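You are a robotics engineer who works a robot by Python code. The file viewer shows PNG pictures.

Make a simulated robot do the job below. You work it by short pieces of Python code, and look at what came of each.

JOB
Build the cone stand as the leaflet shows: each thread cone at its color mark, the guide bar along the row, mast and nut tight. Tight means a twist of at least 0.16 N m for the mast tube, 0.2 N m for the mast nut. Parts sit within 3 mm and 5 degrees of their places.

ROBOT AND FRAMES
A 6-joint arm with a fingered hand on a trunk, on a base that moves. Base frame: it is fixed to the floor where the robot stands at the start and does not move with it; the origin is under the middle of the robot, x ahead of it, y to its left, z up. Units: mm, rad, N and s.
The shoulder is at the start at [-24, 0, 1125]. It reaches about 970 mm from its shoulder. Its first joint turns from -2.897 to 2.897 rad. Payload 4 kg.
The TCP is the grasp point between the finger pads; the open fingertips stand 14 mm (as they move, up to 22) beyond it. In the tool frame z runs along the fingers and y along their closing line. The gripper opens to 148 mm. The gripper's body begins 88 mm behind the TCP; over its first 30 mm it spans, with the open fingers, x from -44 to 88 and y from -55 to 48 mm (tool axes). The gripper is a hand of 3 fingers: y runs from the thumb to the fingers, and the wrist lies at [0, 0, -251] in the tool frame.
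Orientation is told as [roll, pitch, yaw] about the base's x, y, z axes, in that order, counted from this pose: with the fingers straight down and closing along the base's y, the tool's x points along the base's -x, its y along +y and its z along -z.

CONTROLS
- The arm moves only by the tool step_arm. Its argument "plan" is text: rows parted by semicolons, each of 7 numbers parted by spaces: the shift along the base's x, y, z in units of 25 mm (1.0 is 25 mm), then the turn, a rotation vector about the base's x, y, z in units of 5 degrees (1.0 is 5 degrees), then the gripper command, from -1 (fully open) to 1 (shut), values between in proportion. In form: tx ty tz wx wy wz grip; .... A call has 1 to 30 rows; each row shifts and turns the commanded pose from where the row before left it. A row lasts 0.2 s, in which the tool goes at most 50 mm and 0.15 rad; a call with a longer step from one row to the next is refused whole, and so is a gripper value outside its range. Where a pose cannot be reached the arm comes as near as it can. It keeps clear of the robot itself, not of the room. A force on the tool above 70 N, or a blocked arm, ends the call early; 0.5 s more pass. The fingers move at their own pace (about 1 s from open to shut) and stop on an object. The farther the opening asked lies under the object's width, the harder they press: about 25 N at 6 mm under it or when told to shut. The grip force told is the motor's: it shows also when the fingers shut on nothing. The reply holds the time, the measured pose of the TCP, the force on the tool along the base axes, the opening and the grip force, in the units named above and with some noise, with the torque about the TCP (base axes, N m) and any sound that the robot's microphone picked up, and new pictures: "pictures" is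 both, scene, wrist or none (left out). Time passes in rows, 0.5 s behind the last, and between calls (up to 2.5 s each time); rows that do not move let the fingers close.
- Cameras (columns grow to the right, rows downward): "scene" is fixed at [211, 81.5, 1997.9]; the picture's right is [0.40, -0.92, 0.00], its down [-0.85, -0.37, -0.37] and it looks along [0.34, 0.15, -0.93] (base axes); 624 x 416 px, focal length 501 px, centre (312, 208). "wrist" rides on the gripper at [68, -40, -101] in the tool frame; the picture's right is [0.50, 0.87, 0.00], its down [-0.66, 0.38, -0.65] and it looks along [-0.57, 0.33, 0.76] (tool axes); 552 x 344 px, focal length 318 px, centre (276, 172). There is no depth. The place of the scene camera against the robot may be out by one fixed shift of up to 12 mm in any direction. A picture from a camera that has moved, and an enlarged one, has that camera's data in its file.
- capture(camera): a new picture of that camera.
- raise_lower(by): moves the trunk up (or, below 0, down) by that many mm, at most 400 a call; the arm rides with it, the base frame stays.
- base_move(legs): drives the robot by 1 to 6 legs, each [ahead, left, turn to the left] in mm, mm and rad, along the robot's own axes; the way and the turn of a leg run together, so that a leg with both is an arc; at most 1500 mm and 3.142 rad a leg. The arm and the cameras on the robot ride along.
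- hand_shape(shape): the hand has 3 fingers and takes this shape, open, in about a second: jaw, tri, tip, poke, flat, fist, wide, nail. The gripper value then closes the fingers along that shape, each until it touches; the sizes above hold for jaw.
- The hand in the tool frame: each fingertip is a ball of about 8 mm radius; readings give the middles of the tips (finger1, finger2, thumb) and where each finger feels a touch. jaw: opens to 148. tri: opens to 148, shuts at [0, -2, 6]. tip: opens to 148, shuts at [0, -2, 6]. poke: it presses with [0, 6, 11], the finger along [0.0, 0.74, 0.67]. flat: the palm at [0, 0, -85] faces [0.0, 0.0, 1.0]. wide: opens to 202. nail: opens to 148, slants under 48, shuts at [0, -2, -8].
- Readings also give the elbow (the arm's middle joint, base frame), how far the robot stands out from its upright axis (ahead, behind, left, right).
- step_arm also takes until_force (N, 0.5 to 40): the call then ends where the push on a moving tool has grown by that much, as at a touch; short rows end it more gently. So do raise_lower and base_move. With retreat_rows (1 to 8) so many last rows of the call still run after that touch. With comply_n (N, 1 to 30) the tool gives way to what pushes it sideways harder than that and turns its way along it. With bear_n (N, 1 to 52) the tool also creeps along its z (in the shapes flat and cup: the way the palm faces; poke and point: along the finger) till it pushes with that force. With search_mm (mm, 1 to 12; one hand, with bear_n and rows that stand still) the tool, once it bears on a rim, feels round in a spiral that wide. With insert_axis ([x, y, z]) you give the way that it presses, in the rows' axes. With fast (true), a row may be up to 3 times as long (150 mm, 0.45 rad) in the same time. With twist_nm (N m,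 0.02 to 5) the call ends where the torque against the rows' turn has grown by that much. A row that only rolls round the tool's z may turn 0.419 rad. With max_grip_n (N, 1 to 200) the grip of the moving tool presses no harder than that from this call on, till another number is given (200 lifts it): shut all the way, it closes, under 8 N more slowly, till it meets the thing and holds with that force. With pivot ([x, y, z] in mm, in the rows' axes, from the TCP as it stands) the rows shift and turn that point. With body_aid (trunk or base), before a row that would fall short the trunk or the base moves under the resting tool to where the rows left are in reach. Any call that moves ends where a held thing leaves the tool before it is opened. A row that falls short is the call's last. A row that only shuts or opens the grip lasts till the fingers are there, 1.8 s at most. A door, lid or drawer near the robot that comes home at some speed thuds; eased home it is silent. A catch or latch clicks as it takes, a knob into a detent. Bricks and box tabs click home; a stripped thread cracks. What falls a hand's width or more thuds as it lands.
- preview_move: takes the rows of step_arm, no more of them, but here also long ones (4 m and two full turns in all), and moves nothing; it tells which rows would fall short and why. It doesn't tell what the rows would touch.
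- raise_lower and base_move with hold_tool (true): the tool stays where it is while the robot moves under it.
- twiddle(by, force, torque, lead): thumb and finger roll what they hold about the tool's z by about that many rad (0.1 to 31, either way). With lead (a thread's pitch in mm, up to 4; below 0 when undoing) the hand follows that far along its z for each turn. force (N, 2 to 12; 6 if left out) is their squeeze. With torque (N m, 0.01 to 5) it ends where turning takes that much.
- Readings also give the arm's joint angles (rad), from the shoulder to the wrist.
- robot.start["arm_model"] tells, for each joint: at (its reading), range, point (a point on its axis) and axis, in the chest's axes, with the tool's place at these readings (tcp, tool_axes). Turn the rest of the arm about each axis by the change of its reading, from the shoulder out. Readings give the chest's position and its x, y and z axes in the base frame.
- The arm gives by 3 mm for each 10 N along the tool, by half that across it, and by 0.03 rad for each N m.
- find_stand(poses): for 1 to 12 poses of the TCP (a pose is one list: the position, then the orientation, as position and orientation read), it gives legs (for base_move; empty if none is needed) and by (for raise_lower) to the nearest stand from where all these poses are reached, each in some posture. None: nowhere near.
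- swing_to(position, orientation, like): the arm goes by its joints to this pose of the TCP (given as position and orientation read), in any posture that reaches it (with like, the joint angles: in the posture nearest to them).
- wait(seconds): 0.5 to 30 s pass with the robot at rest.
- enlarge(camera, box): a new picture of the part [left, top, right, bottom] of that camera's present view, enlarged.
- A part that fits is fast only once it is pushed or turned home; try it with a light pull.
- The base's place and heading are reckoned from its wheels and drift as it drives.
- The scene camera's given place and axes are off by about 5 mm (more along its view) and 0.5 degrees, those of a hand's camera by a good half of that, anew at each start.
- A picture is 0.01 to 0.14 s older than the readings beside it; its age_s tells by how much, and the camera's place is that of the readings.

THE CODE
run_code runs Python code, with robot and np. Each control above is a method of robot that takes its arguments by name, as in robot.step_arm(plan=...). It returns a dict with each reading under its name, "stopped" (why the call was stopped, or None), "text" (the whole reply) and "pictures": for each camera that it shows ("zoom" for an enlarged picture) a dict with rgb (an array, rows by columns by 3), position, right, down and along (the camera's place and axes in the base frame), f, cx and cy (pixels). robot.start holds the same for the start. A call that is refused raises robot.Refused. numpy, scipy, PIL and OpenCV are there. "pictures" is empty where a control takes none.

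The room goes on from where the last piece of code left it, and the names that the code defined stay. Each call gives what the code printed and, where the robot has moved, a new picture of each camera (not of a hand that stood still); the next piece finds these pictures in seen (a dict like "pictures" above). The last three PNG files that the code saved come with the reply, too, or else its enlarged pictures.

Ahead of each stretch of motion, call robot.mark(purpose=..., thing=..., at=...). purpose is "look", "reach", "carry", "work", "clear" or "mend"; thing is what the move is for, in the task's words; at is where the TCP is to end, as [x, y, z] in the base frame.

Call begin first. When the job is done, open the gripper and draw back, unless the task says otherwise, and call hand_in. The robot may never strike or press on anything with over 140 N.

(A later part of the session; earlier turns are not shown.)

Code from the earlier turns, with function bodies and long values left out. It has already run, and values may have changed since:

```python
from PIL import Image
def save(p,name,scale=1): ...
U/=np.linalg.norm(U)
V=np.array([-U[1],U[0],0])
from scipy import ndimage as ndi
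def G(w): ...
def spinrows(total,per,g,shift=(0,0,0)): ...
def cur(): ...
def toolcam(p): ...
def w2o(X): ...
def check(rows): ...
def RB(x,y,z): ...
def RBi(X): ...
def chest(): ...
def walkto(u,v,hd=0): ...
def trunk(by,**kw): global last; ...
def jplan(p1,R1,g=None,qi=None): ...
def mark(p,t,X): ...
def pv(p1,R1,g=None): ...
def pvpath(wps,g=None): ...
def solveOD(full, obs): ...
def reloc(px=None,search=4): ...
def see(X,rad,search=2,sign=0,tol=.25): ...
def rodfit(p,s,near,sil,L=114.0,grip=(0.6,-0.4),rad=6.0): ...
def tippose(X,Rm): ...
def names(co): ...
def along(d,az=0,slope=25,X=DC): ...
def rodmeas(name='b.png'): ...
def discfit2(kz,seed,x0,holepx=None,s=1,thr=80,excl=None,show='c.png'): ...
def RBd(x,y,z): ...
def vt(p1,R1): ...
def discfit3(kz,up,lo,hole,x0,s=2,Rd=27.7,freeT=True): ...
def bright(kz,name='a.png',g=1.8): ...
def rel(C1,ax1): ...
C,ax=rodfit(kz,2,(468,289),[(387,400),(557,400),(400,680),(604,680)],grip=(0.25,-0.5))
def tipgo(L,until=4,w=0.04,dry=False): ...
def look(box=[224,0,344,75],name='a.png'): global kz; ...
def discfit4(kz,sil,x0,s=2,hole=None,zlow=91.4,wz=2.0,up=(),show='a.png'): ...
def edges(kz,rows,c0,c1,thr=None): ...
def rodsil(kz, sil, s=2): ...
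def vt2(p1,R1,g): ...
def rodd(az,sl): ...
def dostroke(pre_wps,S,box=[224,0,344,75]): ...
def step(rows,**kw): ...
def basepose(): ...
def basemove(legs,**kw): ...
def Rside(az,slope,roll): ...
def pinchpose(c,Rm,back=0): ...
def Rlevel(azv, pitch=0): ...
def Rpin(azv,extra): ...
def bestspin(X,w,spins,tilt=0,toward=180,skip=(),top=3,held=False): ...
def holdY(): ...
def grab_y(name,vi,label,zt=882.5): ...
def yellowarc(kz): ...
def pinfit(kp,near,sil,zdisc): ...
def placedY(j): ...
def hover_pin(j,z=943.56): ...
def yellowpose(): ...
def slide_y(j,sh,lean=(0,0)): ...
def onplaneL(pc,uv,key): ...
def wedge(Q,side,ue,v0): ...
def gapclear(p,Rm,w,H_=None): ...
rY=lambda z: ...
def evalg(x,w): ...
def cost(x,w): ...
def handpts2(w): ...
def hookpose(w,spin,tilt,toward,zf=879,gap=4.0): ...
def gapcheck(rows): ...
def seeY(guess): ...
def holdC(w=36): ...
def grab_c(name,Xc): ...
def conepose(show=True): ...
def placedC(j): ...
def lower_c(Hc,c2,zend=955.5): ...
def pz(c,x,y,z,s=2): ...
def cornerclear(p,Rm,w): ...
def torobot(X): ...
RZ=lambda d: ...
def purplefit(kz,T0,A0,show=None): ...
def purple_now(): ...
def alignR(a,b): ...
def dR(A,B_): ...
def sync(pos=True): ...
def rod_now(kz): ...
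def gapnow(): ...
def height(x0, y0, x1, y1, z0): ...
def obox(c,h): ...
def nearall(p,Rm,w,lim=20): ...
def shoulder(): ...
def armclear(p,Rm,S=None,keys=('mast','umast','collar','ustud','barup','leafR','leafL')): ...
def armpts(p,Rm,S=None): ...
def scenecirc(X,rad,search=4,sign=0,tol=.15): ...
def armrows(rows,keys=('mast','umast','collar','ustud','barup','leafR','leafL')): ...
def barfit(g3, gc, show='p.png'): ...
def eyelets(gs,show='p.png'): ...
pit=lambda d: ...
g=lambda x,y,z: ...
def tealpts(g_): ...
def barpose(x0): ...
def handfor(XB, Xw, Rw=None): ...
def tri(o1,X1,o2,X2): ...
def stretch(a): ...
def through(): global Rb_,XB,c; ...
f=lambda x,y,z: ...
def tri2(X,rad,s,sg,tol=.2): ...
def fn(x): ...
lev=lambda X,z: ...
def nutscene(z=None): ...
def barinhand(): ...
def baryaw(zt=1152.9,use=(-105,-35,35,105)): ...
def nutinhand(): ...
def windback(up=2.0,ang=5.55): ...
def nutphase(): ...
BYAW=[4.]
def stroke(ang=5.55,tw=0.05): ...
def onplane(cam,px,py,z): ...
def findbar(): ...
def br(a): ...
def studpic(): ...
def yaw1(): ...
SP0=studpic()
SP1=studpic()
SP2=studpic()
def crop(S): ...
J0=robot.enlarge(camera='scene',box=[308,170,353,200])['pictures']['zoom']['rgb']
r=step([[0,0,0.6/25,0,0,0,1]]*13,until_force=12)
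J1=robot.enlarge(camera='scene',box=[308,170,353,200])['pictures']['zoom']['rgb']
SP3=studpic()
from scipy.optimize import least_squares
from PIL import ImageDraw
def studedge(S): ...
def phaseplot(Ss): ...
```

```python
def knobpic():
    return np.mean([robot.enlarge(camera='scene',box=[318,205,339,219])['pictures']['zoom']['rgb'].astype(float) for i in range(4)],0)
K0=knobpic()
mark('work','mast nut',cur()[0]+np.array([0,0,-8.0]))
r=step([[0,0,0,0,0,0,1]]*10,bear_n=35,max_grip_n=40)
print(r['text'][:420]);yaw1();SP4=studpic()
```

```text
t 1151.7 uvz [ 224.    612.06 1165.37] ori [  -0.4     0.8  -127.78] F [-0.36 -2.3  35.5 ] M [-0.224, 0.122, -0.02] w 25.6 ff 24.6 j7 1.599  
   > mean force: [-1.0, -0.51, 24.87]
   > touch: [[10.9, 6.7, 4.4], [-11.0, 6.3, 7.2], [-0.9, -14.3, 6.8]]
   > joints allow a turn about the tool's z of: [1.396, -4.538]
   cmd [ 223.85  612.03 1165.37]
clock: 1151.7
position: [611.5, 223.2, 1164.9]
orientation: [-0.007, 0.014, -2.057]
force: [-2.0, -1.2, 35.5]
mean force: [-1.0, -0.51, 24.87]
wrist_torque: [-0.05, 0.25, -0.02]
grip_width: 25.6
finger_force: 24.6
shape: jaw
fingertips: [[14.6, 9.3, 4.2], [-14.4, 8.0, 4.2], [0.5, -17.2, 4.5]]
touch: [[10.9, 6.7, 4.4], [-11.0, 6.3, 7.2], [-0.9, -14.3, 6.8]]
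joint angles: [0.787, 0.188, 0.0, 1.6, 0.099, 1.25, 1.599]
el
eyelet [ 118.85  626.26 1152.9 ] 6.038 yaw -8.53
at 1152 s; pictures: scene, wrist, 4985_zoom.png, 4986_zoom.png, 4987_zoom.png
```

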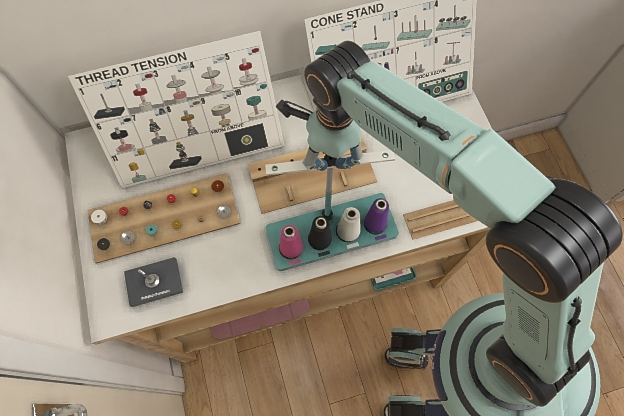

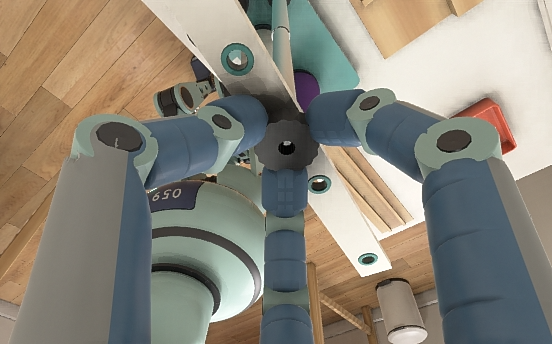

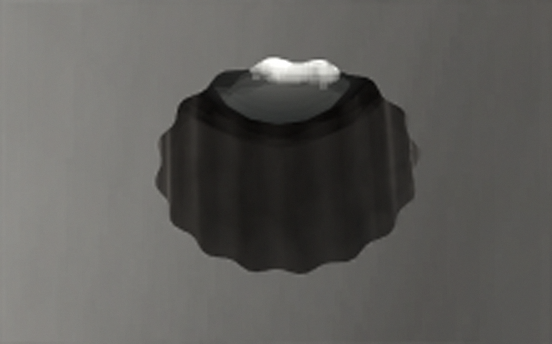

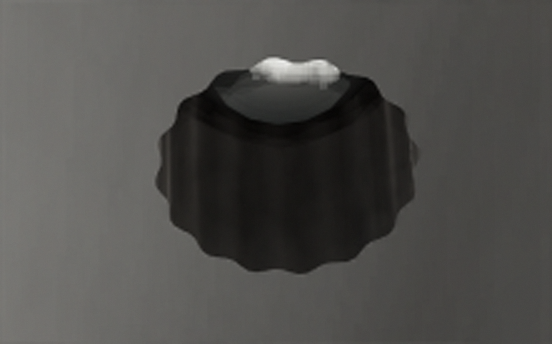

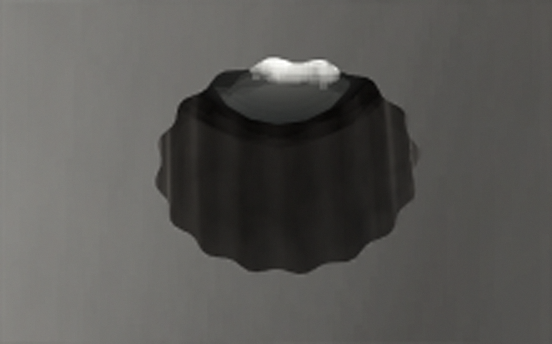

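```python
r=step(spinrows(-0.21,0.035,1),bear_n=35,twist_nm=0.24)
print(r['text'][:420]);yaw1();SP5=studpic();K1=knobpic()
Image.fromarray(np.clip(np.hstack([K0,K1])*2,0,255).astype(np.uint8)).save('c.png')
phaseplot((SP4,SP5))
```

```text
t 1153.3 uvz [ 223.07  611.54 1163.44] ori [  -0.46    0.57 -139.47] F [-1.81 -2.01 34.8 ] M [-0.057, 0.165, 0.1] w 26.8 ff 25.2 j7 1.808  
   > touch: [[14.3, 6.4, 4.3], [-8.7, 7.2, 5.2], [0.7, -13.7, 6.5]]
   > joints allow a turn about the tool's z of: [1.047, -4.712]
   cmd [ 223.83  612.05 1163.43]
clock: 1153.3
position: [610.6, 223.6, 1162.5]
orientation: [-0.008, 0.01, -2.261]
force: [-2.7, 0.1, 34.8]
wrist_torque: [0.09, 0.15, 0.1]
grip_width: 26.8
finger_force: 25.2
shape: jaw
fingertips: [[18.0, 7.5, 4.9], [-10.5, 11.7, 2.4], [-0.5, -15.3, 2.7]]
touch: [[14.3, 6.4, 4.3], [-8.7, 7.2, 5.2], [0.7, -13.7, 6.5]]
joint angles: [0.784, 0.192, 0.0, 1.599, 0.098, 1.253, 1.808]
elbow: [462.7, -87.2, 1480.5]
joints 
eyelet [ 119.11  632.85 1152.9 ] 6.017 yaw -12.05
0 [279.8  57.8] 268 {12: (np.float64(0.21), np.float64(9.5)), 14: (np.float64(0.05), np.float64(1.5)), 16: (np.float64(0.41), np.float64(-2.4)), 18: (np.float64(0.6), np.float64(-2.0)), 20: (np.float64(0.45), np.float64(-1.7)), 24: (np.float64(0.02), np.float64(1.2)), 28: (np.float64(0.19), np.float64(0.2))}
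1 [222.8  11.7] 219 {12: (np.float64(1.41), np.float64(-8.6)), 14: (np.float64(0.66), np.float64(-3.3)), 16: (np.float64(0.31), np.float64(-4.5)), 18: (np.float64(0.7), np.float64(-2.2)), 20: (np.float64(0.82), np.float64(1.2)), 24: (np.float64(0.43), np.float64(7.0)), 28: (np.float64(0.14), np.float64(-0.6))}
at 1153 s; pictures: scene, wrist, c.png, b.png
```

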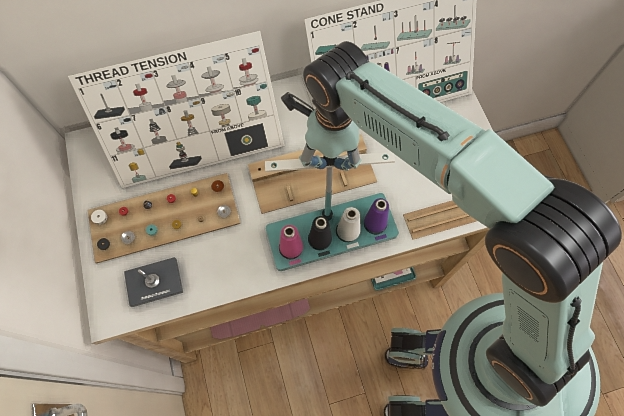

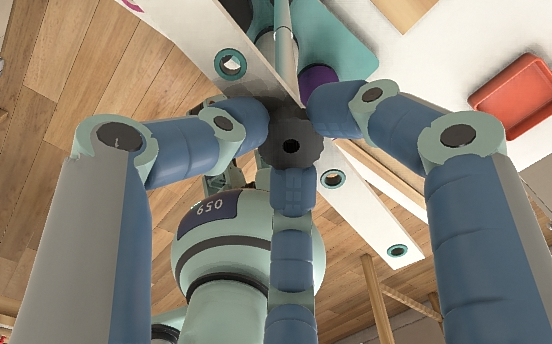

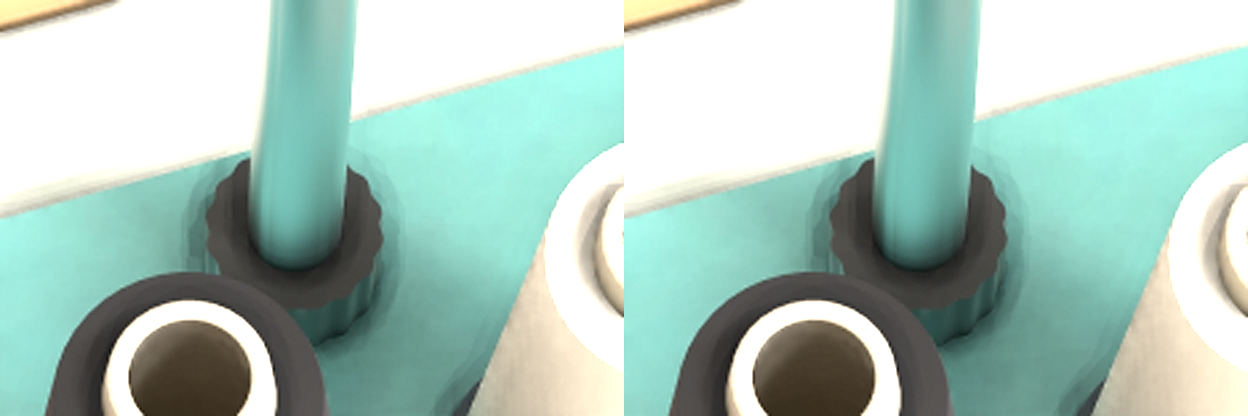

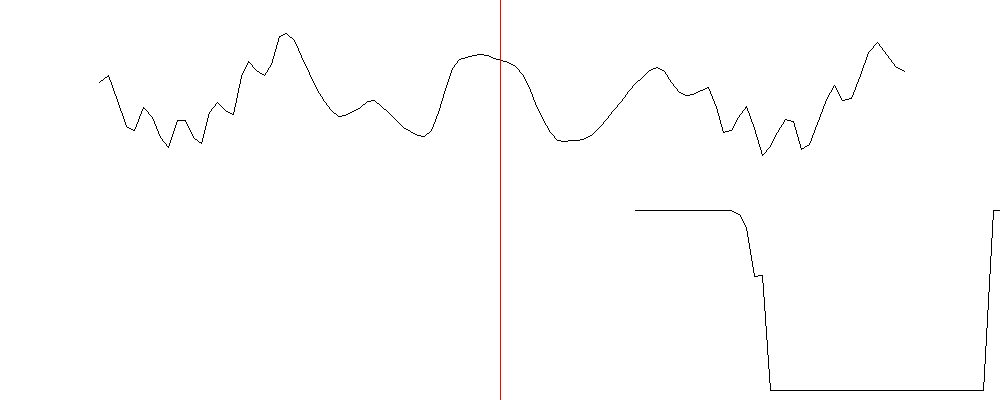

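```python
def meanM(n=4):
    Ms=[];Fs=[]
    for i in range(n):
        r=robot.wait(seconds=0.5);Ms.append(r['wrist_torque']);Fs.append(r['force'])
    print('M',np.mean(Ms,0).round(3),[m[2] for m in Ms],'F',np.mean(Fs,0).round(1),r['fingertips']);return r
r=meanM(4);yaw1()
kz=robot.enlarge(camera='wrist',box=[205,75,365,205])['pictures']['zoom'];save(kz,'b.png',1)
```

```text
M [0.08 0.19 0.06] [0.08, 0.07, 0.06, 0.01] F [-2.2  0.2 33.8] [[18.0, 7.5, 4.9], [-10.5, 11.7, 2.4], [-0.5, -15.3, 2.7]]
eyelet [ 119.61  634.21 1152.9 ] 6.022 yaw -12.83
at 1155 s; pictures: scene, wrist, b.png
```

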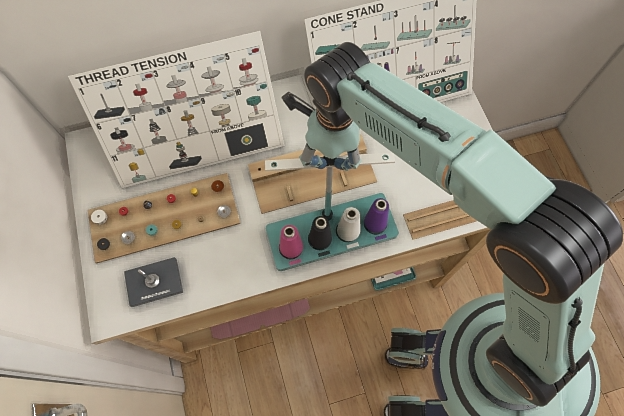

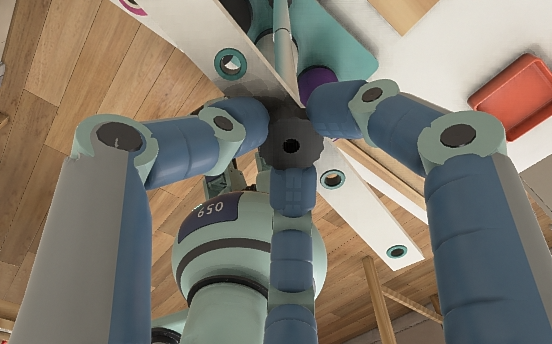

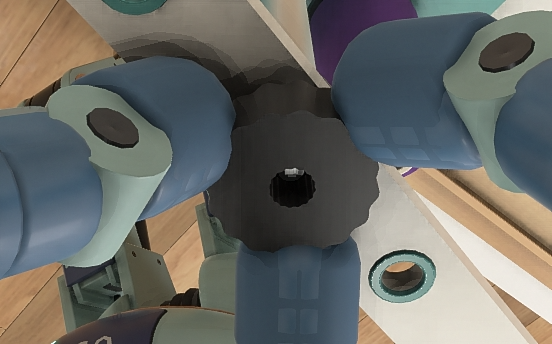

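```python
kk=robot.enlarge(camera='wrist',box=[268,137,304,160])['pictures']['zoom'];tck=toolcam(kk)
def holephase(S,tc=None):
    tc=dict(tck if tc is None else tc);g=S.mean(2) if S.ndim==3 else S;tc['rgb']=np.repeat(g[...,None],3,2).astype(np.uint8)
    gs=ndi.gaussian_filter(g,2);bg=np.median(gs);m=gs<0.62*bg;lab,k=ndi.label(m);i=1+np.argmax([(lab==j+1).sum() for j in range(k)]);ys,xs=np.where(lab==i)
    # start: middle of the dark blob, on the plane z=0.5 of the tool
    px,py=0.5*(xs.min()+xs.max()),ys.max()-0.42*(xs.max()-xs.min())
    d=tc['along']+tc['right']*(px-tc['cx'])/tc['f']+tc['down']*(py-tc['cy'])/tc['f'];o=tc['position'];C=o+d*(0.5-o[2])/d[2]
    a=np.linspace(0,2*np.pi,360,endpoint=False);rs=np.arange(2.7,4.1,0.02)
    for it in range(3):
        P=C[None,None]+np.stack([rs[None]*np.cos(a)[:,None],rs[None]*np.sin(a)[:,None],np.zeros((len(a),len(rs)))],-1)-o
        x=tc['cx']+tc['f']*(P@tc['right'])/(P@tc['along']);y=tc['cy']+tc['f']*(P@tc['down'])/(P@tc['along'])
        pr=ndi.map_coordinates(ndi.gaussian_filter(g,1.2),[y,x],order=1,mode='nearest');gr=np.gradient(pr,axis=1);re_=rs[gr.argmax(1)]
        ok=(np.cos(a-np.arctan2(-40,68))>-0.55)
        A_=np.c_[np.ones(len(a)),np.cos(a),np.sin(a),np.cos(16*a),np.sin(16*a)];q=np.linalg.lstsq(A_[ok],re_[ok],rcond=None)[0];C=C+np.array([q[1],q[2],0])
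    return np.degrees(np.arctan2(q[4],q[3]))/16,np.hypot(q[3],q[4]),q[0],C
rel=[3.6+115.12,1.6+120.62,-6.72+127.61,-9.59+127.67,-8.53+127.78,-12.05+139.47,-12.83+139.47]
SP6=studpic()
for S,b in zip((SP0,SP1,SP2,SP3,SP4,SP5,SP6),rel):
    ph,am,r0,C=holephase(S);print(round(ph,1),round(am,3),round(r0,2),C.round(2),'bar in hand',round(b,1),'sum',round((ph+b)%22.5,1))
Image.fromarray(np.clip(np.hstack([SP4,SP6])*2,0,255).astype(np.uint8)).save('b.png')
```

```text
6.6 0.076 3.4 [0.05 0.05 0.5 ] bar in hand 118.7 sum 12.8
4.0 0.07 3.4 [0.27 0.09 0.5 ] bar in hand 122.2 sum 13.7
4.9 0.064 3.39 [0.16 0.03 0.5 ] bar in hand 120.9 sum 13.3
6.2 0.018 3.34 [ 0.9  -0.69  0.5 ] bar in hand 118.1 sum 11.8
7.0 0.04 3.43 [-0.35  0.72  0.5 ] bar in hand 119.2 sum 13.8
-2.2 0.048 3.44 [1.44 1.78 0.5 ] bar in hand 127.4 sum 12.8
-2.9 0.058 3.44 [1.46 1.77 0.5 ] bar in hand 126.6 sum 11.2
at 1155 s; pictures: b.png
```

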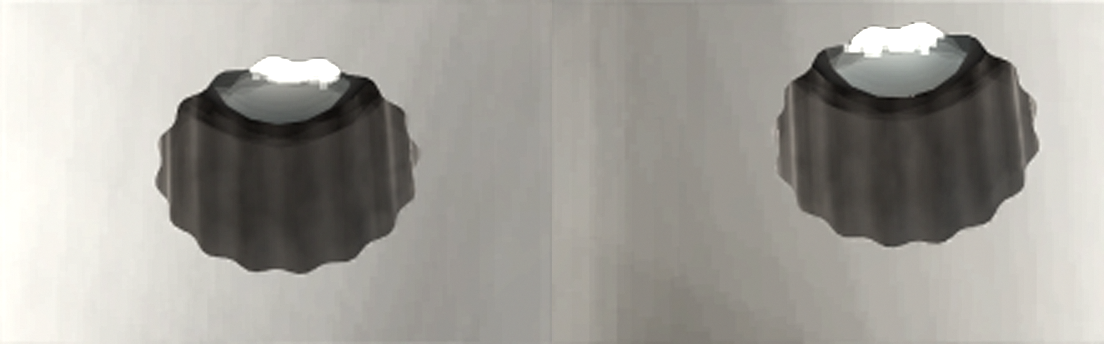

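```python
mark('mend','mast nut',cur()[0]+np.array([0,0,3.0]))
r=step([[0,0,0,0,0,0,1]]*6+spinrows(np.radians(32),0.1,1),bear_n=1.5,max_grip_n=25)
print(r['text'][:420]);BYAW[0]+=24;yaw1();N_=nutinhand();Bc=barinhand()
```

```text
t 1158.2 uvz [ 223.89  612.11 1165.97] ori [  -0.06    0.23 -108.01] F [-0.6   0.37  1.6 ] M [0.003, 0.05, -0.03] w 25.2 ff 25.1 j7 1.262  
   > touch: [[13.9, 5.2, 5.4], [-7.3, 7.0, 3.5], [1.8, -12.2, 3.8]]
   > joints allow a turn about the tool's z of: [1.745, -4.189]
   cmd [ 223.85  612.05 1165.98]
clock: 1158.2
position: [611.7, 223.8, 1165.8]
orientation: [-0.001, 0.004, -1.712]
force: [-0.1, 0.7, 1.6]
wrist_torque: [0.04, 0.03, -0.03]
grip_width: 25.2
finger_force: 25.1
shape: jaw
fingertips: [[17.9, 6.1, 4.6], [-11.9, 9.8, 4.2], [0.6, -17.0, 3.8]]
touch: [[13.9, 5.2, 5.4], [-7.3, 7.0, 3.5], [1.8, -12.2, 3.8]]
joint angles: [0.784, 0.19, 0.0, 1.593, 0.094, 1.267, 1.262]
elbow: [467.7, -86.3, 1478.7]
joints a
eyelet [ 120.28  583.92 1152.9 ] 6.015 yaw 14.52
nut hole in tool [1.51 0.56 1.  ] 3.43 0.05
eyelets [-35, 35, 105] bar centre in tool [ 1.72 -0.5  12.04]
at 1158 s; pictures: scene, wrist, a.png
```

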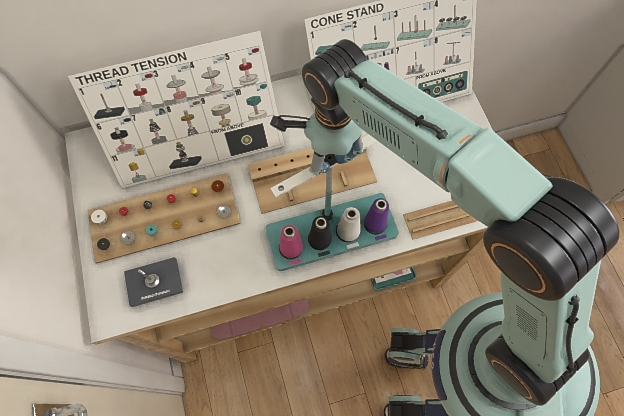

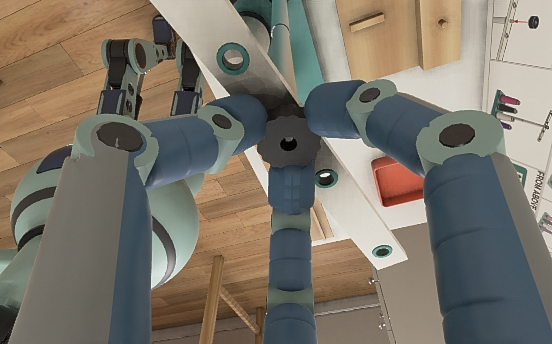

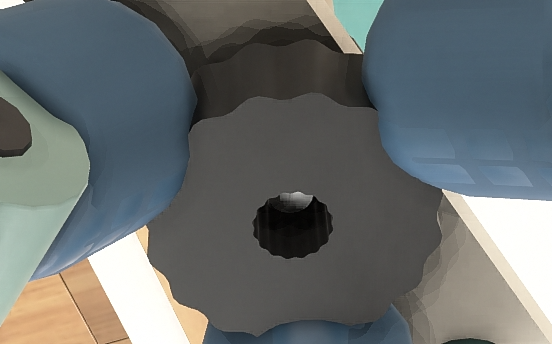

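```python
mark('mend','mast nut',cur()[0]+np.array([0,0,3.0]))
r=step([[0,0,0,0,0,0,G(33)],[0,0,3.2/25,0,0,0,G(33)]])
print(r['text'][:320]);baryaw();N_=nutinhand();Bc=barinhand()
```

```text
t 1159.5 uvz [ 223.46  612.44 1167.47] ori [  -0.17    0.29 -108.01] F [-0.09  0.21 -0.8 ] M [-0.014, -0.001, 0.0] w 33.1 ff 0.1 j7 1.258  
   > joints allow a turn about the tool's z of: [1.745, -4.189]
   cmd [ 223.85  612.05 1169.18]
clock: 1159.5
position: [611.4, 223.8, 1166.4]
orientation: [-0.003, 0.005, -1.712]
force: [0.1, 0.2, -0.8]
wrist_torque: [-0.01, 0.01, 0.0]
grip_width: 33.1
finger_force: 0.1
shape: jaw
fingertips: [[20.9, 8.5, 4.8], [-17.1, 12.1, 4.0], [0.1, -21.9, 4.2]]
joint angles: [0.785, 0.192, 0.0, 1.587, 0.096, 1.276, 1.258]
e
too few eyelets [[-105.    121.07  582.38]]
nut hole in tool [ 2.44 -0.55  1.  ] 3.354 0.05
eyelets [-35, 35] bar centre in tool [ 1.22 -0.67 14.47]
at 1160 s; pictures: scene, wrist, p.png, a.png
```

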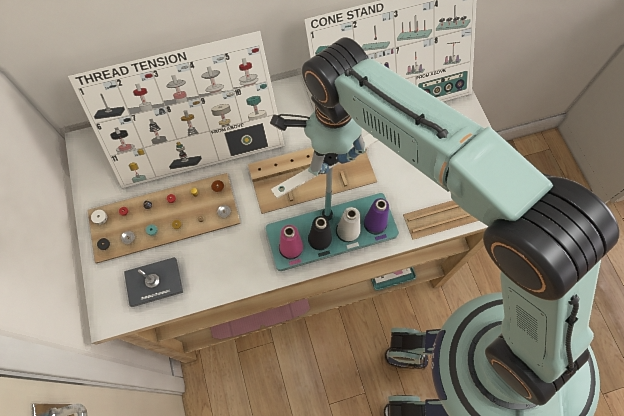

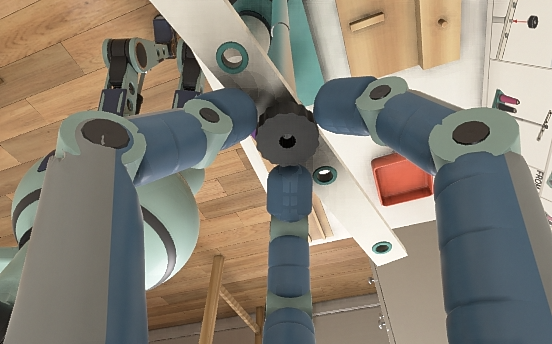

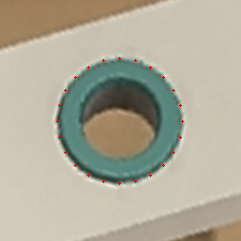

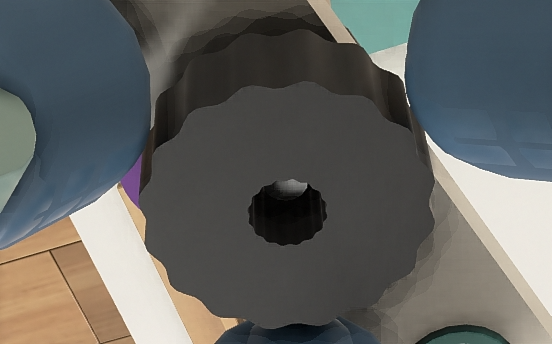

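```python
def platepics():
    return [robot.enlarge(camera='scene',box=b)['pictures']['zoom']['rgb'].astype(np.float32).mean(2) for b in ([255,215,315,275],[355,185,415,245])]
PL0=platepics()
import cv2
def platecheck():
    o=[]
    for a,b in zip(PL0,platepics()):
        (dx,dy),q=cv2.phaseCorrelate(a,b,cv2.createHanningWindow(a.shape[::-1],cv2.CV_32F));o.append((round(dx*60/a.shape[0]*2.4,2),round(dy*60/a.shape[0]*2.4,2),round(q,2)))
    print('plate shift mm',o)
mark('work','mast nut',cur()[0])
r=step([[0,0,0.8/25,0,0,0,G(33)],[0,0,0,0,0,0,1],[0,0,0,0,0,0,1]],max_grip_n=30)
Bc=barinhand()
r=step([[0,0,0,0,0,0,1]]*6,bear_n=12)
print(r['text'][:420]);Bc=barinhand();yaw1();platecheck()
```

```text
t 1160.8 uvz [ 223.33  612.41 1167.83] ori [  -0.17    0.29 -108.01] F [-0.44  0.1   0.4 ] M [-0.014, -0.001, -0.01] w 19.7 ff 17.5 j7 1.257  
   > mean force: [-0.26, -0.07, 0.41]
   > touch: [[12.1, 8.3, 5.9], [-11.0, 6.8, 4.7], [0.7, -11.3, 6.1]]
   > joints allow a turn about the tool's z of: [1.745, -4.189]
   cmd [ 223.85  612.05 1169.98]
eyelets [-35, 35] bar centre in tool [ 0.52  1.01 15.46]
t 1162.5 uvz [ 224.35  612.78 1165.74] ori [  -0.11    0.4  -107.9 ] F [-1.    0.83 10.5 ] M [0.085, 0.008, 0.0] w 21.0 ff 24.8 j7 1.257  
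   > mean force: [-0.43, 0.22, 9.45]
   > touch: [[11.7, 8.3, 6.0], [-11.3, 7.3, 5.3], [0.1, -10.4, 5.2]]
   > joints allow a turn about the tool's z of: [1.745, -4.189]
   cmd [ 223.82  612.06 1165.74]
clock: 1162.5
position: [611.9, 224.0, 1164.9]
orientation: [-0.002, 0.007, -1.71]
force: [0.0, 1.3, 10.5]
mean force: [-0.43, 0.22, 9.45]
wrist_torque: [0.06, -0.06, 0.0]
grip_width: 21.0
finger_force: 24.8
shape: jaw
fingertips: [[17.2, 9.8, 6.4], [-14.6, 8.6, 5.6], [0.2, -15.0, 4.9]]
touch: [[11.7, 8.3, 6.0], [-11.3, 7.3, 5.3], [0.1, -10.4, 5.2]]
joint angles: [0.785, 0.19, 0.0, 1.592, 0.096, 1.267, 1.257]
elbow: 
eyelets [-35, 35] bar centre in tool [ 0.29  2.08 14.16]
eyelet [ 123.25  585.86 1152.9 ] 6.016 yaw 13.89
plate shift mm [(0.17, -0.0, 0.97), (0.18, 0.0, 0.97)]
at 1162 s; pictures: scene, wrist, 5076_zoom.png, 5077_zoom.png, 5078_zoom.png
```

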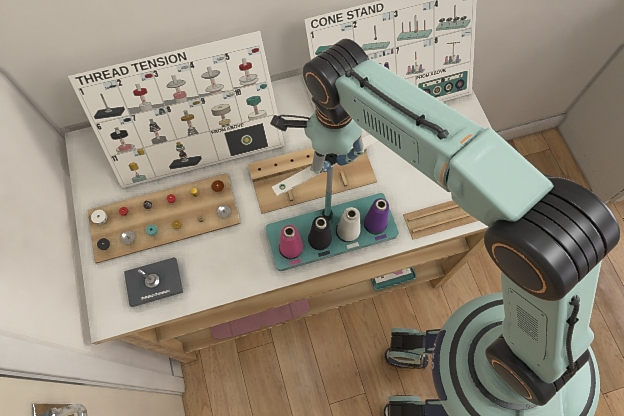

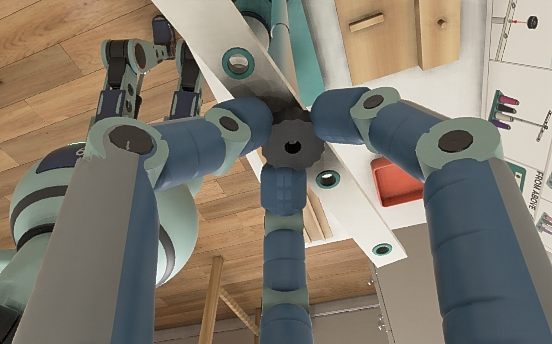

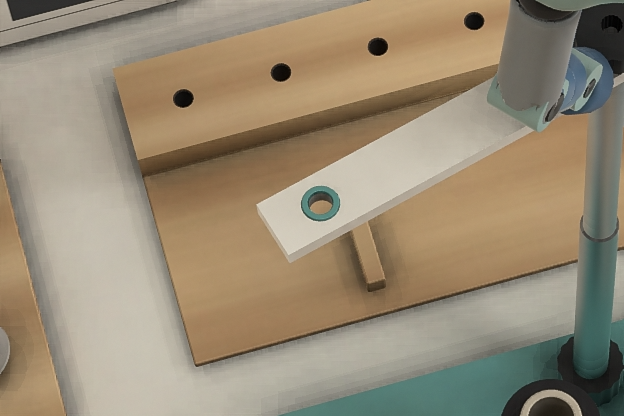

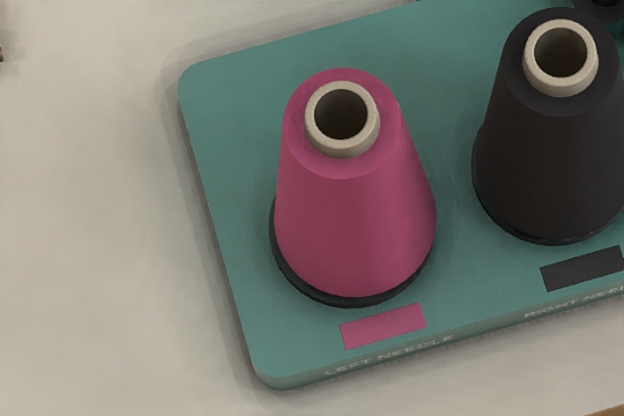

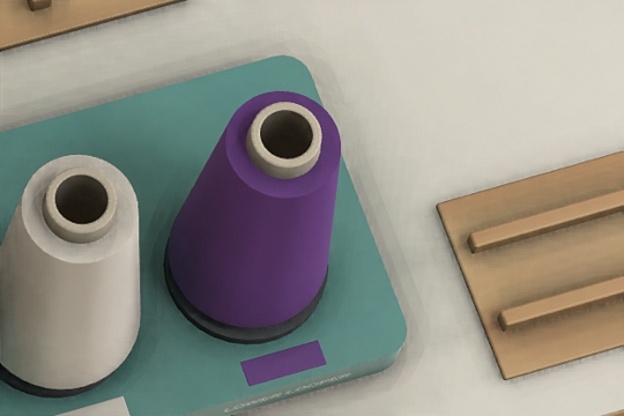

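```python
d=-U*5.0/25/5
r=step([[d[0],d[1],0,0,0,0,1]]*5+[[0,0,0,0,0,0,1]]*3,bear_n=12)
print(r['text'][:420]);Bc=barinhand();yaw1();platecheck()
J2=robot.enlarge(camera='scene',box=[300,165,366,225])['pictures']['zoom'];save(J2,'b.png',1)
```

```text
t 1164.4 uvz [ 219.08  612.34 1165.6 ] ori [   0.      0.4  -108.01] F [ 0.39  0.46 13.2 ] M [0.069, -0.058, -0.04] w 21.0 ff 24.5 j7 1.271  
   > mean force: [0.21, -0.51, 11.91]
   > touch: [[13.1, 8.0, 5.6], [-10.1, 7.7, 5.3], [1.3, -10.0, 5.2]]
   > joints allow a turn about the tool's z of: [1.745, -4.189]
   cmd [ 218.82  612.06 1165.6 ]
clock: 1164.4
position: [609.0, 227.2, 1164.9]
orientation: [0.0, 0.007, -1.712]
force: [0.6, 0.0, 13.2]
mean force: [0.21, -0.51, 11.91]
wrist_torque: [0.0, -0.09, -0.04]
grip_width: 21.0
finger_force: 24.5
shape: jaw
fingertips: [[17.2, 9.8, 6.4], [-14.9, 8.9, 4.8], [0.2, -15.0, 4.9]]
touch: [[13.1, 8.0, 5.6], [-10.1, 7.7, 5.3], [1.3, -10.0, 5.2]]
joint angles: [0.775, 0.195, 0.0, 1.585, 0.093, 1.267, 1.271]
elbow:
eyelets seen [-35]
eyelet [ 118.49  583.61 1152.9 ] 6.006 yaw 14.44
plate shift mm [(0.18, -0.0, 0.97), (0.18, 0.0, 0.97)]
at 1164 s; pictures: scene, wrist, b.png
```

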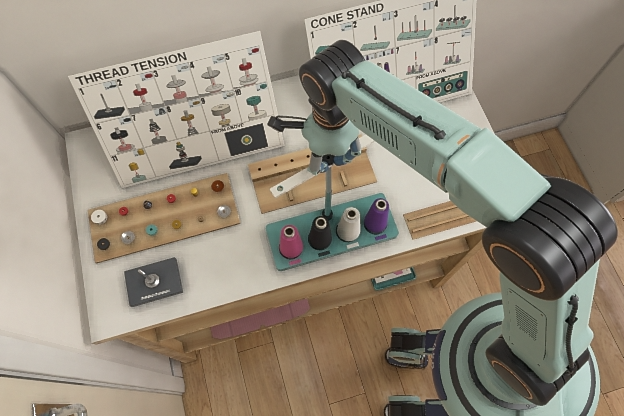

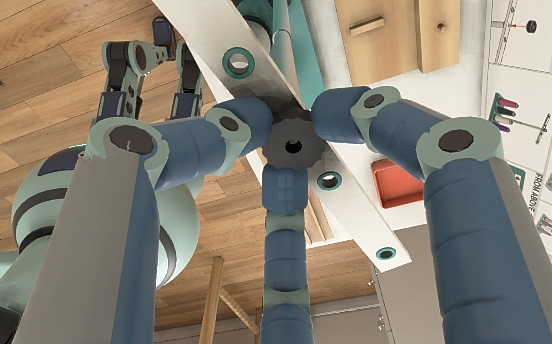

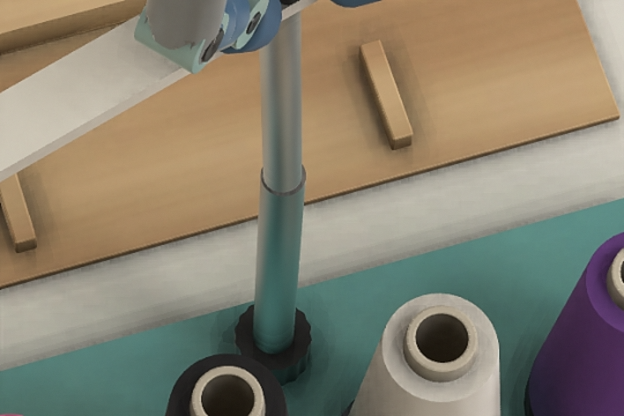

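```python
J3=robot.enlarge(camera='scene',box=[308,170,353,200])['pictures']['zoom']['rgb']
def edges(J,y):
    g=J[y-3:y+4].astype(float).mean(0);sat=g[:,0]-g[:,2];x=np.where((sat<25)[200:400])[0]+200;return x.min(),x.max()
for J in (J0,J1,J3): print([edges(J,y) for y in (40,140,240,300,335)])
Image.fromarray(np.hstack([J0[:,150:450],J1[:,150:450],J3[:,150:450]])).resize((1350,624),Image.BICUBIC).save('b.png')
```

```text
[(np.int64(273), np.int64(342)), (np.int64(267), np.int64(336)), (np.int64(261), np.int64(330)), (np.int64(249), np.int64(332)), (np.int64(247), np.int64(399))]
[(np.int64(270), np.int64(339)), (np.int64(265), np.int64(334)), (np.int64(260), np.int64(329)), (np.int64(249), np.int64(332)), (np.int64(247), np.int64(399))]
[(np.int64(252), np.int64(322)), (np.int64(254), np.int64(324)), (np.int64(255), np.int64(325)), (np.int64(248), np.int64(332)), (np.int64(247), np.int64(399))]
at 1164 s; pictures: b.png
```

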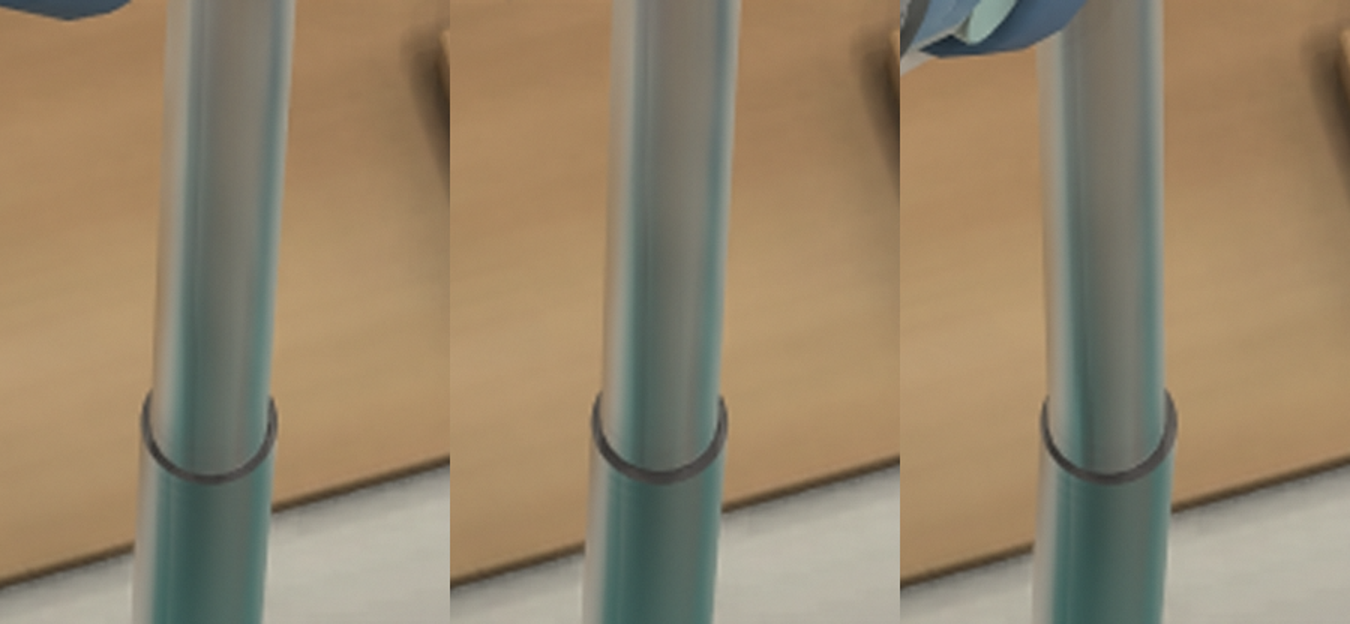

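```python
def lean():
    J=robot.enlarge(camera='scene',box=[308,170,353,200])['pictures']['zoom']['rgb'];print('edges',[tuple(int(a) for a in edges(J,y)) for y in (100,140,240,300)]);return J
d=-U*4.0/25/4
r=step([[d[0],d[1],0,0,0,0,1]]*4+[[0,0,0,0,0,0,1]]*3,bear_n=12)
print(r['text'][:420]);yaw1();platecheck();J4=lean();print('F uv',np.array(r['mean_force'] if 'mean_force' in r else r['force'])@np.array([U,V]).T)
Image.fromarray(J4).save('b.png')
```

```text
t 1166.0 uvz [ 215.19  612.28 1165.82] ori [   0.17    0.52 -107.9 ] F [ 1.27  0.11 12.5 ] M [0.023, -0.097, -0.03] w 20.9 ff 25.4 j7 1.279  
   > mean force: [0.68, -0.87, 11.45]
   > touch: [[13.1, 8.1, 6.4], [-10.9, 7.9, 5.1], [0.5, -9.8, 5.1]]
   > joints allow a turn about the tool's z of: [1.745, -4.189]
   cmd [ 214.82  612.06 1165.82]
clock: 1166.0
position: [606.7, 229.9, 1164.8]
orientation: [0.003, 0.009, -1.71]
force: [0.9, -0.9, 12.5]
mean force: [0.68, -0.87, 11.45]
wrist_torque: [-0.06, -0.08, -0.03]
grip_width: 20.9
finger_force: 25.4
shape: jaw
fingertips: [[17.2, 9.8, 6.4], [-14.0, 9.1, 4.2], [0.2, -15.0, 4.9]]
touch: [[13.1, 8.1, 6.4], [-10.9, 7.9, 5.1], [0.5, -9.8, 5.1]]
joint angles: [0.766, 0.199, 0.0, 1.58, 0.089, 1.265, 1.279]
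elbo
eyelet [ 115.03  581.57 1152.9 ] 5.974 yaw 15.01
plate shift mm [(0.17, -0.0, 0.97), (0.18, 0.01, 0.97)]
edges [(239, 310), (242, 313), (250, 321), (248, 331)]
F uv [1.27 0.11]
at 1166 s; pictures: scene, wrist, b.png
```

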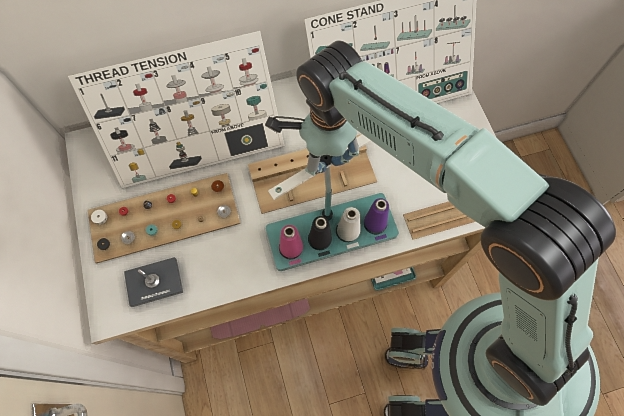

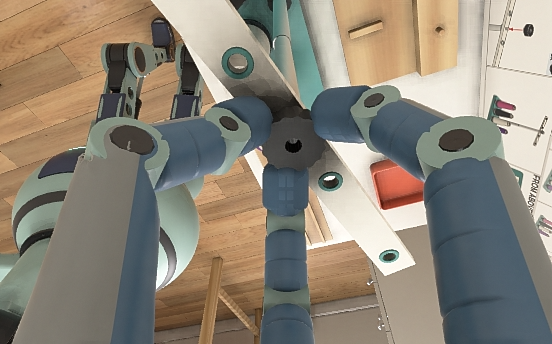

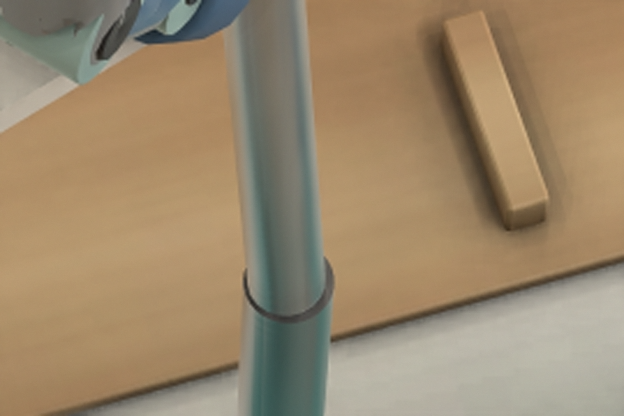

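```python
def Fuv(r):
    import re
    m=re.search(r'mean force: \[(.*?)\]',r['text']);F=np.array([float(a) for a in m.group(1).split(',')]) if m else np.array(r['force']);return np.array([F@U,F@V,F[2]]).round(2)
d=-U*3.0/25/3
r=step([[d[0],d[1],0,0,0,0,1]]*3+[[0,0,0,0,0,0,1]]*4,bear_n=12)
print(r['fingertips'],r['touch']);yaw1();platecheck();J5=lean();print('F uv',Fuv(r))
Image.fromarray(J5).save('b.png')
```

```text
t 1167.5 uvz [ 212.62  612.16 1165.55] ori [   0.17    0.52 -108.01] F [ 2.43 -0.99 13.  ] M [0.008, -0.085, -0.01] w 20.4 ff 24.6 j7 1.286  
   > mean force: [1.73, -3.02, 12.28]
   > touch: [[13.0, 7.4, 6.0], [-9.9, 8.3, 5.1], [1.5, -10.1, 4.7]]
   > joints allow a turn about the tool's z of: [1.571, -4.189]
   cmd [ 211.82  612.06 1165.55]
[[17.2, 9.8, 6.4], [-14.0, 9.1, 4.2], [0.2, -15.0, 4.9]] [[13.0, 7.4, 6.0], [-9.9, 8.3, 5.1], [1.5, -10.1, 4.7]]
eyelet [ 113.61  580.31 1152.9 ] 5.978 yaw 15.44
plate shift mm [(0.17, -0.01, 0.97), (0.18, 0.0, 0.97)]
edges [(233, 304), (238, 309), (248, 319), (247, 331)]
F uv [ 3.43 -0.61 12.28]
at 1168 s; pictures: scene, wrist, b.png
```

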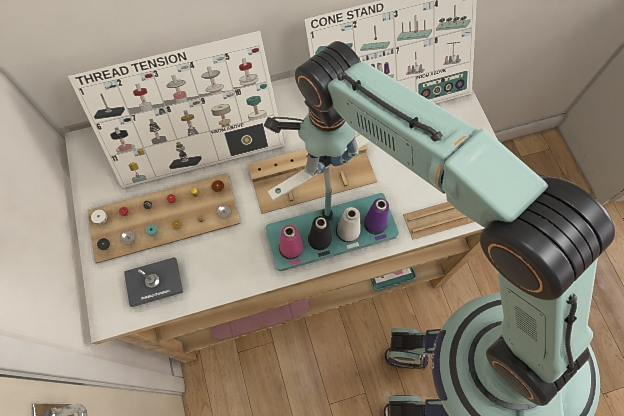

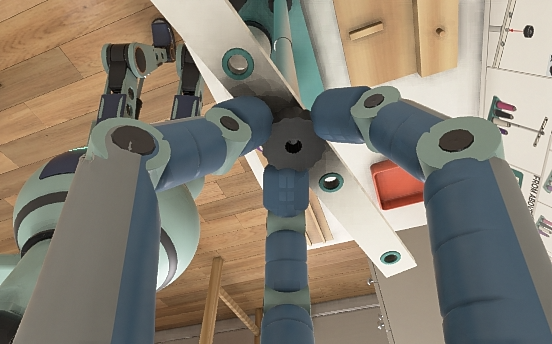

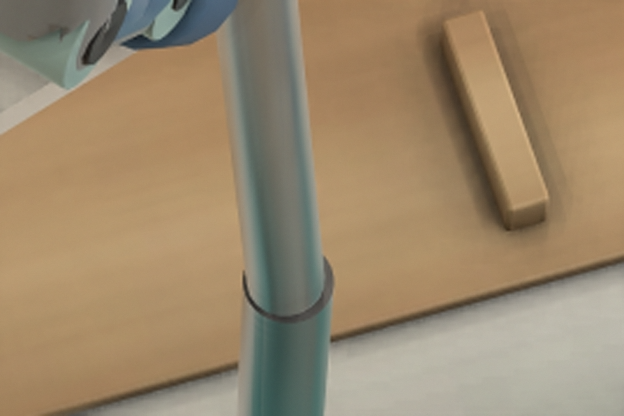

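```python
def nutc(r):
    P=np.array(r['touch'])[:3,:2];A_=np.c_[2*P,np.ones(3)];q=np.linalg.solve(A_,(P**2).sum(1));return np.array([q[0],q[1],0.0])
def turnrows(total,per,c,g=1):
    n=int(np.ceil(abs(total)/per-1e-6));a=total/n;c=cur()[1]@c;c[2]=0;rows=[]
    for i in range(n):
        c2=RZ(np.degrees(a))@c;s=(c-c2)/25;rows.append([s[0],s[1],0,0,0,np.degrees(a)/5,g]);c=c2
    return rows
def relang():
    kk=robot.enlarge(camera='wrist',box=[262,131,310,161])['pictures']['zoom'];S=np.mean([kk['rgb'].astype(float)]+[robot.enlarge(camera='wrist',box=[262,131,310,161])['pictures']['zoom']['rgb'].astype(float) for i in range(2)],0)
    ph,am,r0,C=holephase(S,toolcam(kk));print('nut phase in hand',round(ph,1),round(am,3),round(r0,2),C.round(2));return ph,S
d=-U*2.5/25/3
r=step([[d[0],d[1],0,0,0,0,1]]*3+[[0,0,0,0,0,0,1]]*3,bear_n=12)
print('F uv',Fuv(r));yaw1();platecheck();ph0,SA=relang();c=nutc(r);print(c)
if Fuv(r)[0]<8.5:
    r=step(turnrows(-0.4,0.04,c),bear_n=12,twist_nm=0.25)
    print(r['text'][:430]);yaw1();platecheck();ph1,SB=relang();lean()
    Image.fromarray(np.clip(np.hstack([SA,SB])*2,0,255).astype(np.uint8)).save('b.png')
```

```text
t 1169.2 uvz [ 211.49  612.29 1166.13] ori [   0.23    0.34 -108.01] F [ 4.62 -1.65 10.1 ] M [-0.032, -0.116, -0.02] w 20.4 ff 25.1 j7 1.29  
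   > mean force: [1.73, -5.33, 11.58]
   > touch: [[12.1, 8.8, 5.3], [-11.6, 8.9, 5.5], [1.0, -10.7, 5.1]]
   > joints allow a turn about the tool's z of: [1.571, -4.189]
   cmd [ 209.32  612.06 1166.13]
F uv [ 5.2  -2.09 11.58]
eyelet [ 112.86  580.1  1152.9 ] 5.974 yaw 15.44
plate shift mm [(0.16, -0.01, 0.97), (0.17, -0.0, 0.97)]
nut phase in hand -1.3 0.068 3.4 [1.33 2.9  0.5 ]
[0.22 2.65 0.  ]
t 1171.8 uvz [ 210.27  613.9  1165.51] ori [   0.34    0.17 -130.53] F [ 2.47 -2.19 13.3 ] M [-0.085, -0.242, 0.07] w 20.9 ff 25.3 j7 1.689  
   > touch: [[12.3, 6.7, 4.7], [-9.9, 11.8, 6.1], [0.2, -9.8, 5.2]]
   > joints allow a turn about the tool's z of: [1.222, -4.712]
   cmd [ 208.72  612.93 1165.5 ]
clock: 1171.8
position: [603.8, 234.9, 1164.6]
orientation: [0.006, 0.003, -2.105]
force: [-0.1, -3.3, 13.3]
wrist_torque: [-0.24, -0.09, 0.07]
grip_width: 20.9
finger_force: 25.3
shape: jaw
fingertips: [[16.4, 8.8, 4.5], [-14.0, 12.4, 3.9], [0.2, -15.0, 4.9]]
touch: [[12.3, 6.7, 4.7], [-9.9, 11.8, 6.1], [0.2, -9.8, 5.2]]
joint angles: [0.752, 0.213, 0.0, 1.559, 0.08, 1.279, 1.689]
elbow: [467.1, -76.5, 1477.5]
joints allow a 
eyelet [ 111.48  582.63 1152.9 ] 5.975 yaw 14.04
plate shift mm [(0.15, -0.0, 0.97), (0.16, -0.0, 0.97)]
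nut phase in hand 3.2 0.053 3.39 [-0.14  2.63  0.5 ]
edges [(230, 302), (235, 307), (246, 318), (247, 331)]
at 1172 s; pictures: scene, wrist, b.png
```

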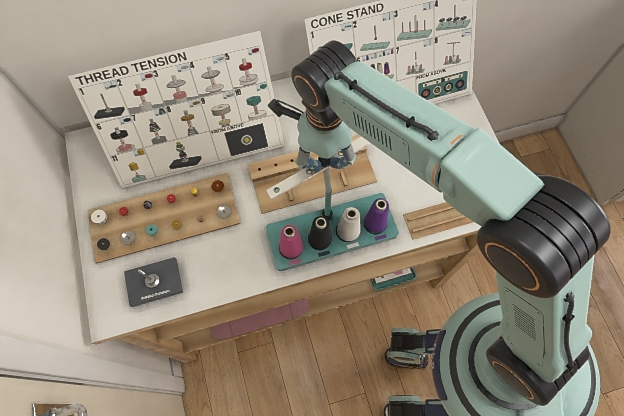

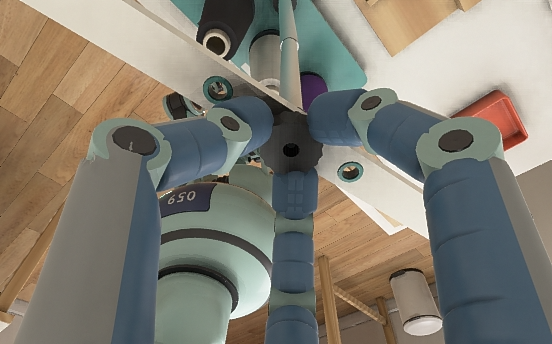

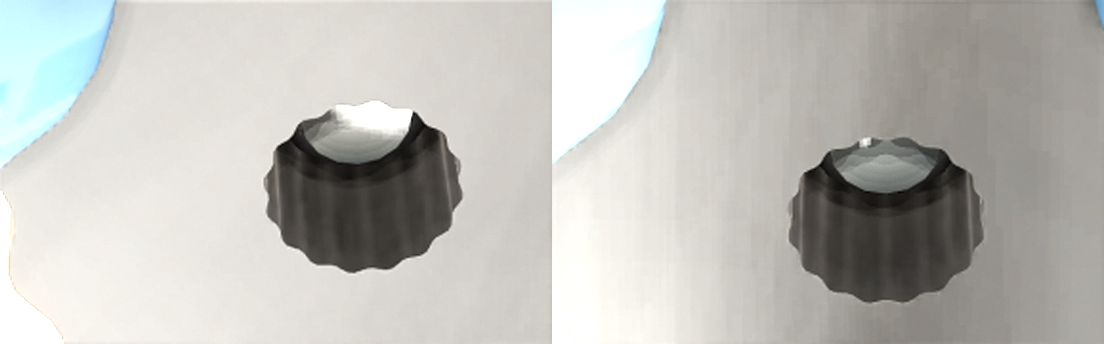

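```python
c=nutc(r);rows=turnrows(-0.45,0.045,c)
for i in range(3):
    rows[i][0]+=-U[0]*0.5/25;rows[i][1]+=-U[1]*0.5/25
r=step(rows,bear_n=12,twist_nm=0.17)
print(r['text'][:430]);yaw1();platecheck();ph2,SC=relang();lean()
kz=robot.enlarge(camera='wrist',box=[205,75,365,205])['pictures']['zoom'];save(kz,'c.png',1)
Image.fromarray(np.clip(np.hstack([SB,SC])*2,0,255).astype(np.uint8)).save('b.png')
```

```text
t 1174.5 uvz [ 209.43  614.81 1165.56] ori [   0.29    0.11 -156.2 ] F [ 6.09 -2.23 13.1 ] M [-0.077, -0.17, 0.06] w 20.6 ff 25.0 j7 2.14  
   > touch: [[9.2, 9.8, 4.6], [-11.2, 11.4, 5.3], [-0.3, -9.9, 4.9]]
   > joints allow a turn about the tool's z of: [0.873, -5.061]
   cmd [ 207.15  614.35 1165.54]
clock: 1174.5
position: [604.4, 235.7, 1164.4]
orientation: [0.005, 0.002, -2.553]
force: [2.2, -6.1, 13.1]
wrist_torque: [-0.18, -0.05, 0.06]
grip_width: 20.6
finger_force: 25.0
shape: jaw
fingertips: [[12.8, 11.8, 4.1], [-14.9, 13.3, 5.2], [0.2, -15.0, 4.9]]
touch: [[9.2, 9.8, 4.6], [-11.2, 11.4, 5.3], [-0.3, -9.9, 4.9]]
joint angles: [0.752, 0.222, 0.0, 1.548, 0.08, 1.286, 2.14]
elbow: [468.4, -76.0, 1477.5]
joints allow a 
eyelet [ 108.57  588.87 1152.9 ] 5.981 yaw 10.72
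plate shift mm [(0.13, -0.04, 0.98), (0.14, -0.04, 0.98)]
nut phase in hand 7.1 0.06 3.41 [-1.98  2.66  0.5 ]
edges [(227, 298), (232, 304), (245, 317), (246, 330)]
at 1174 s; pictures: scene, wrist, c.png, b.png
```

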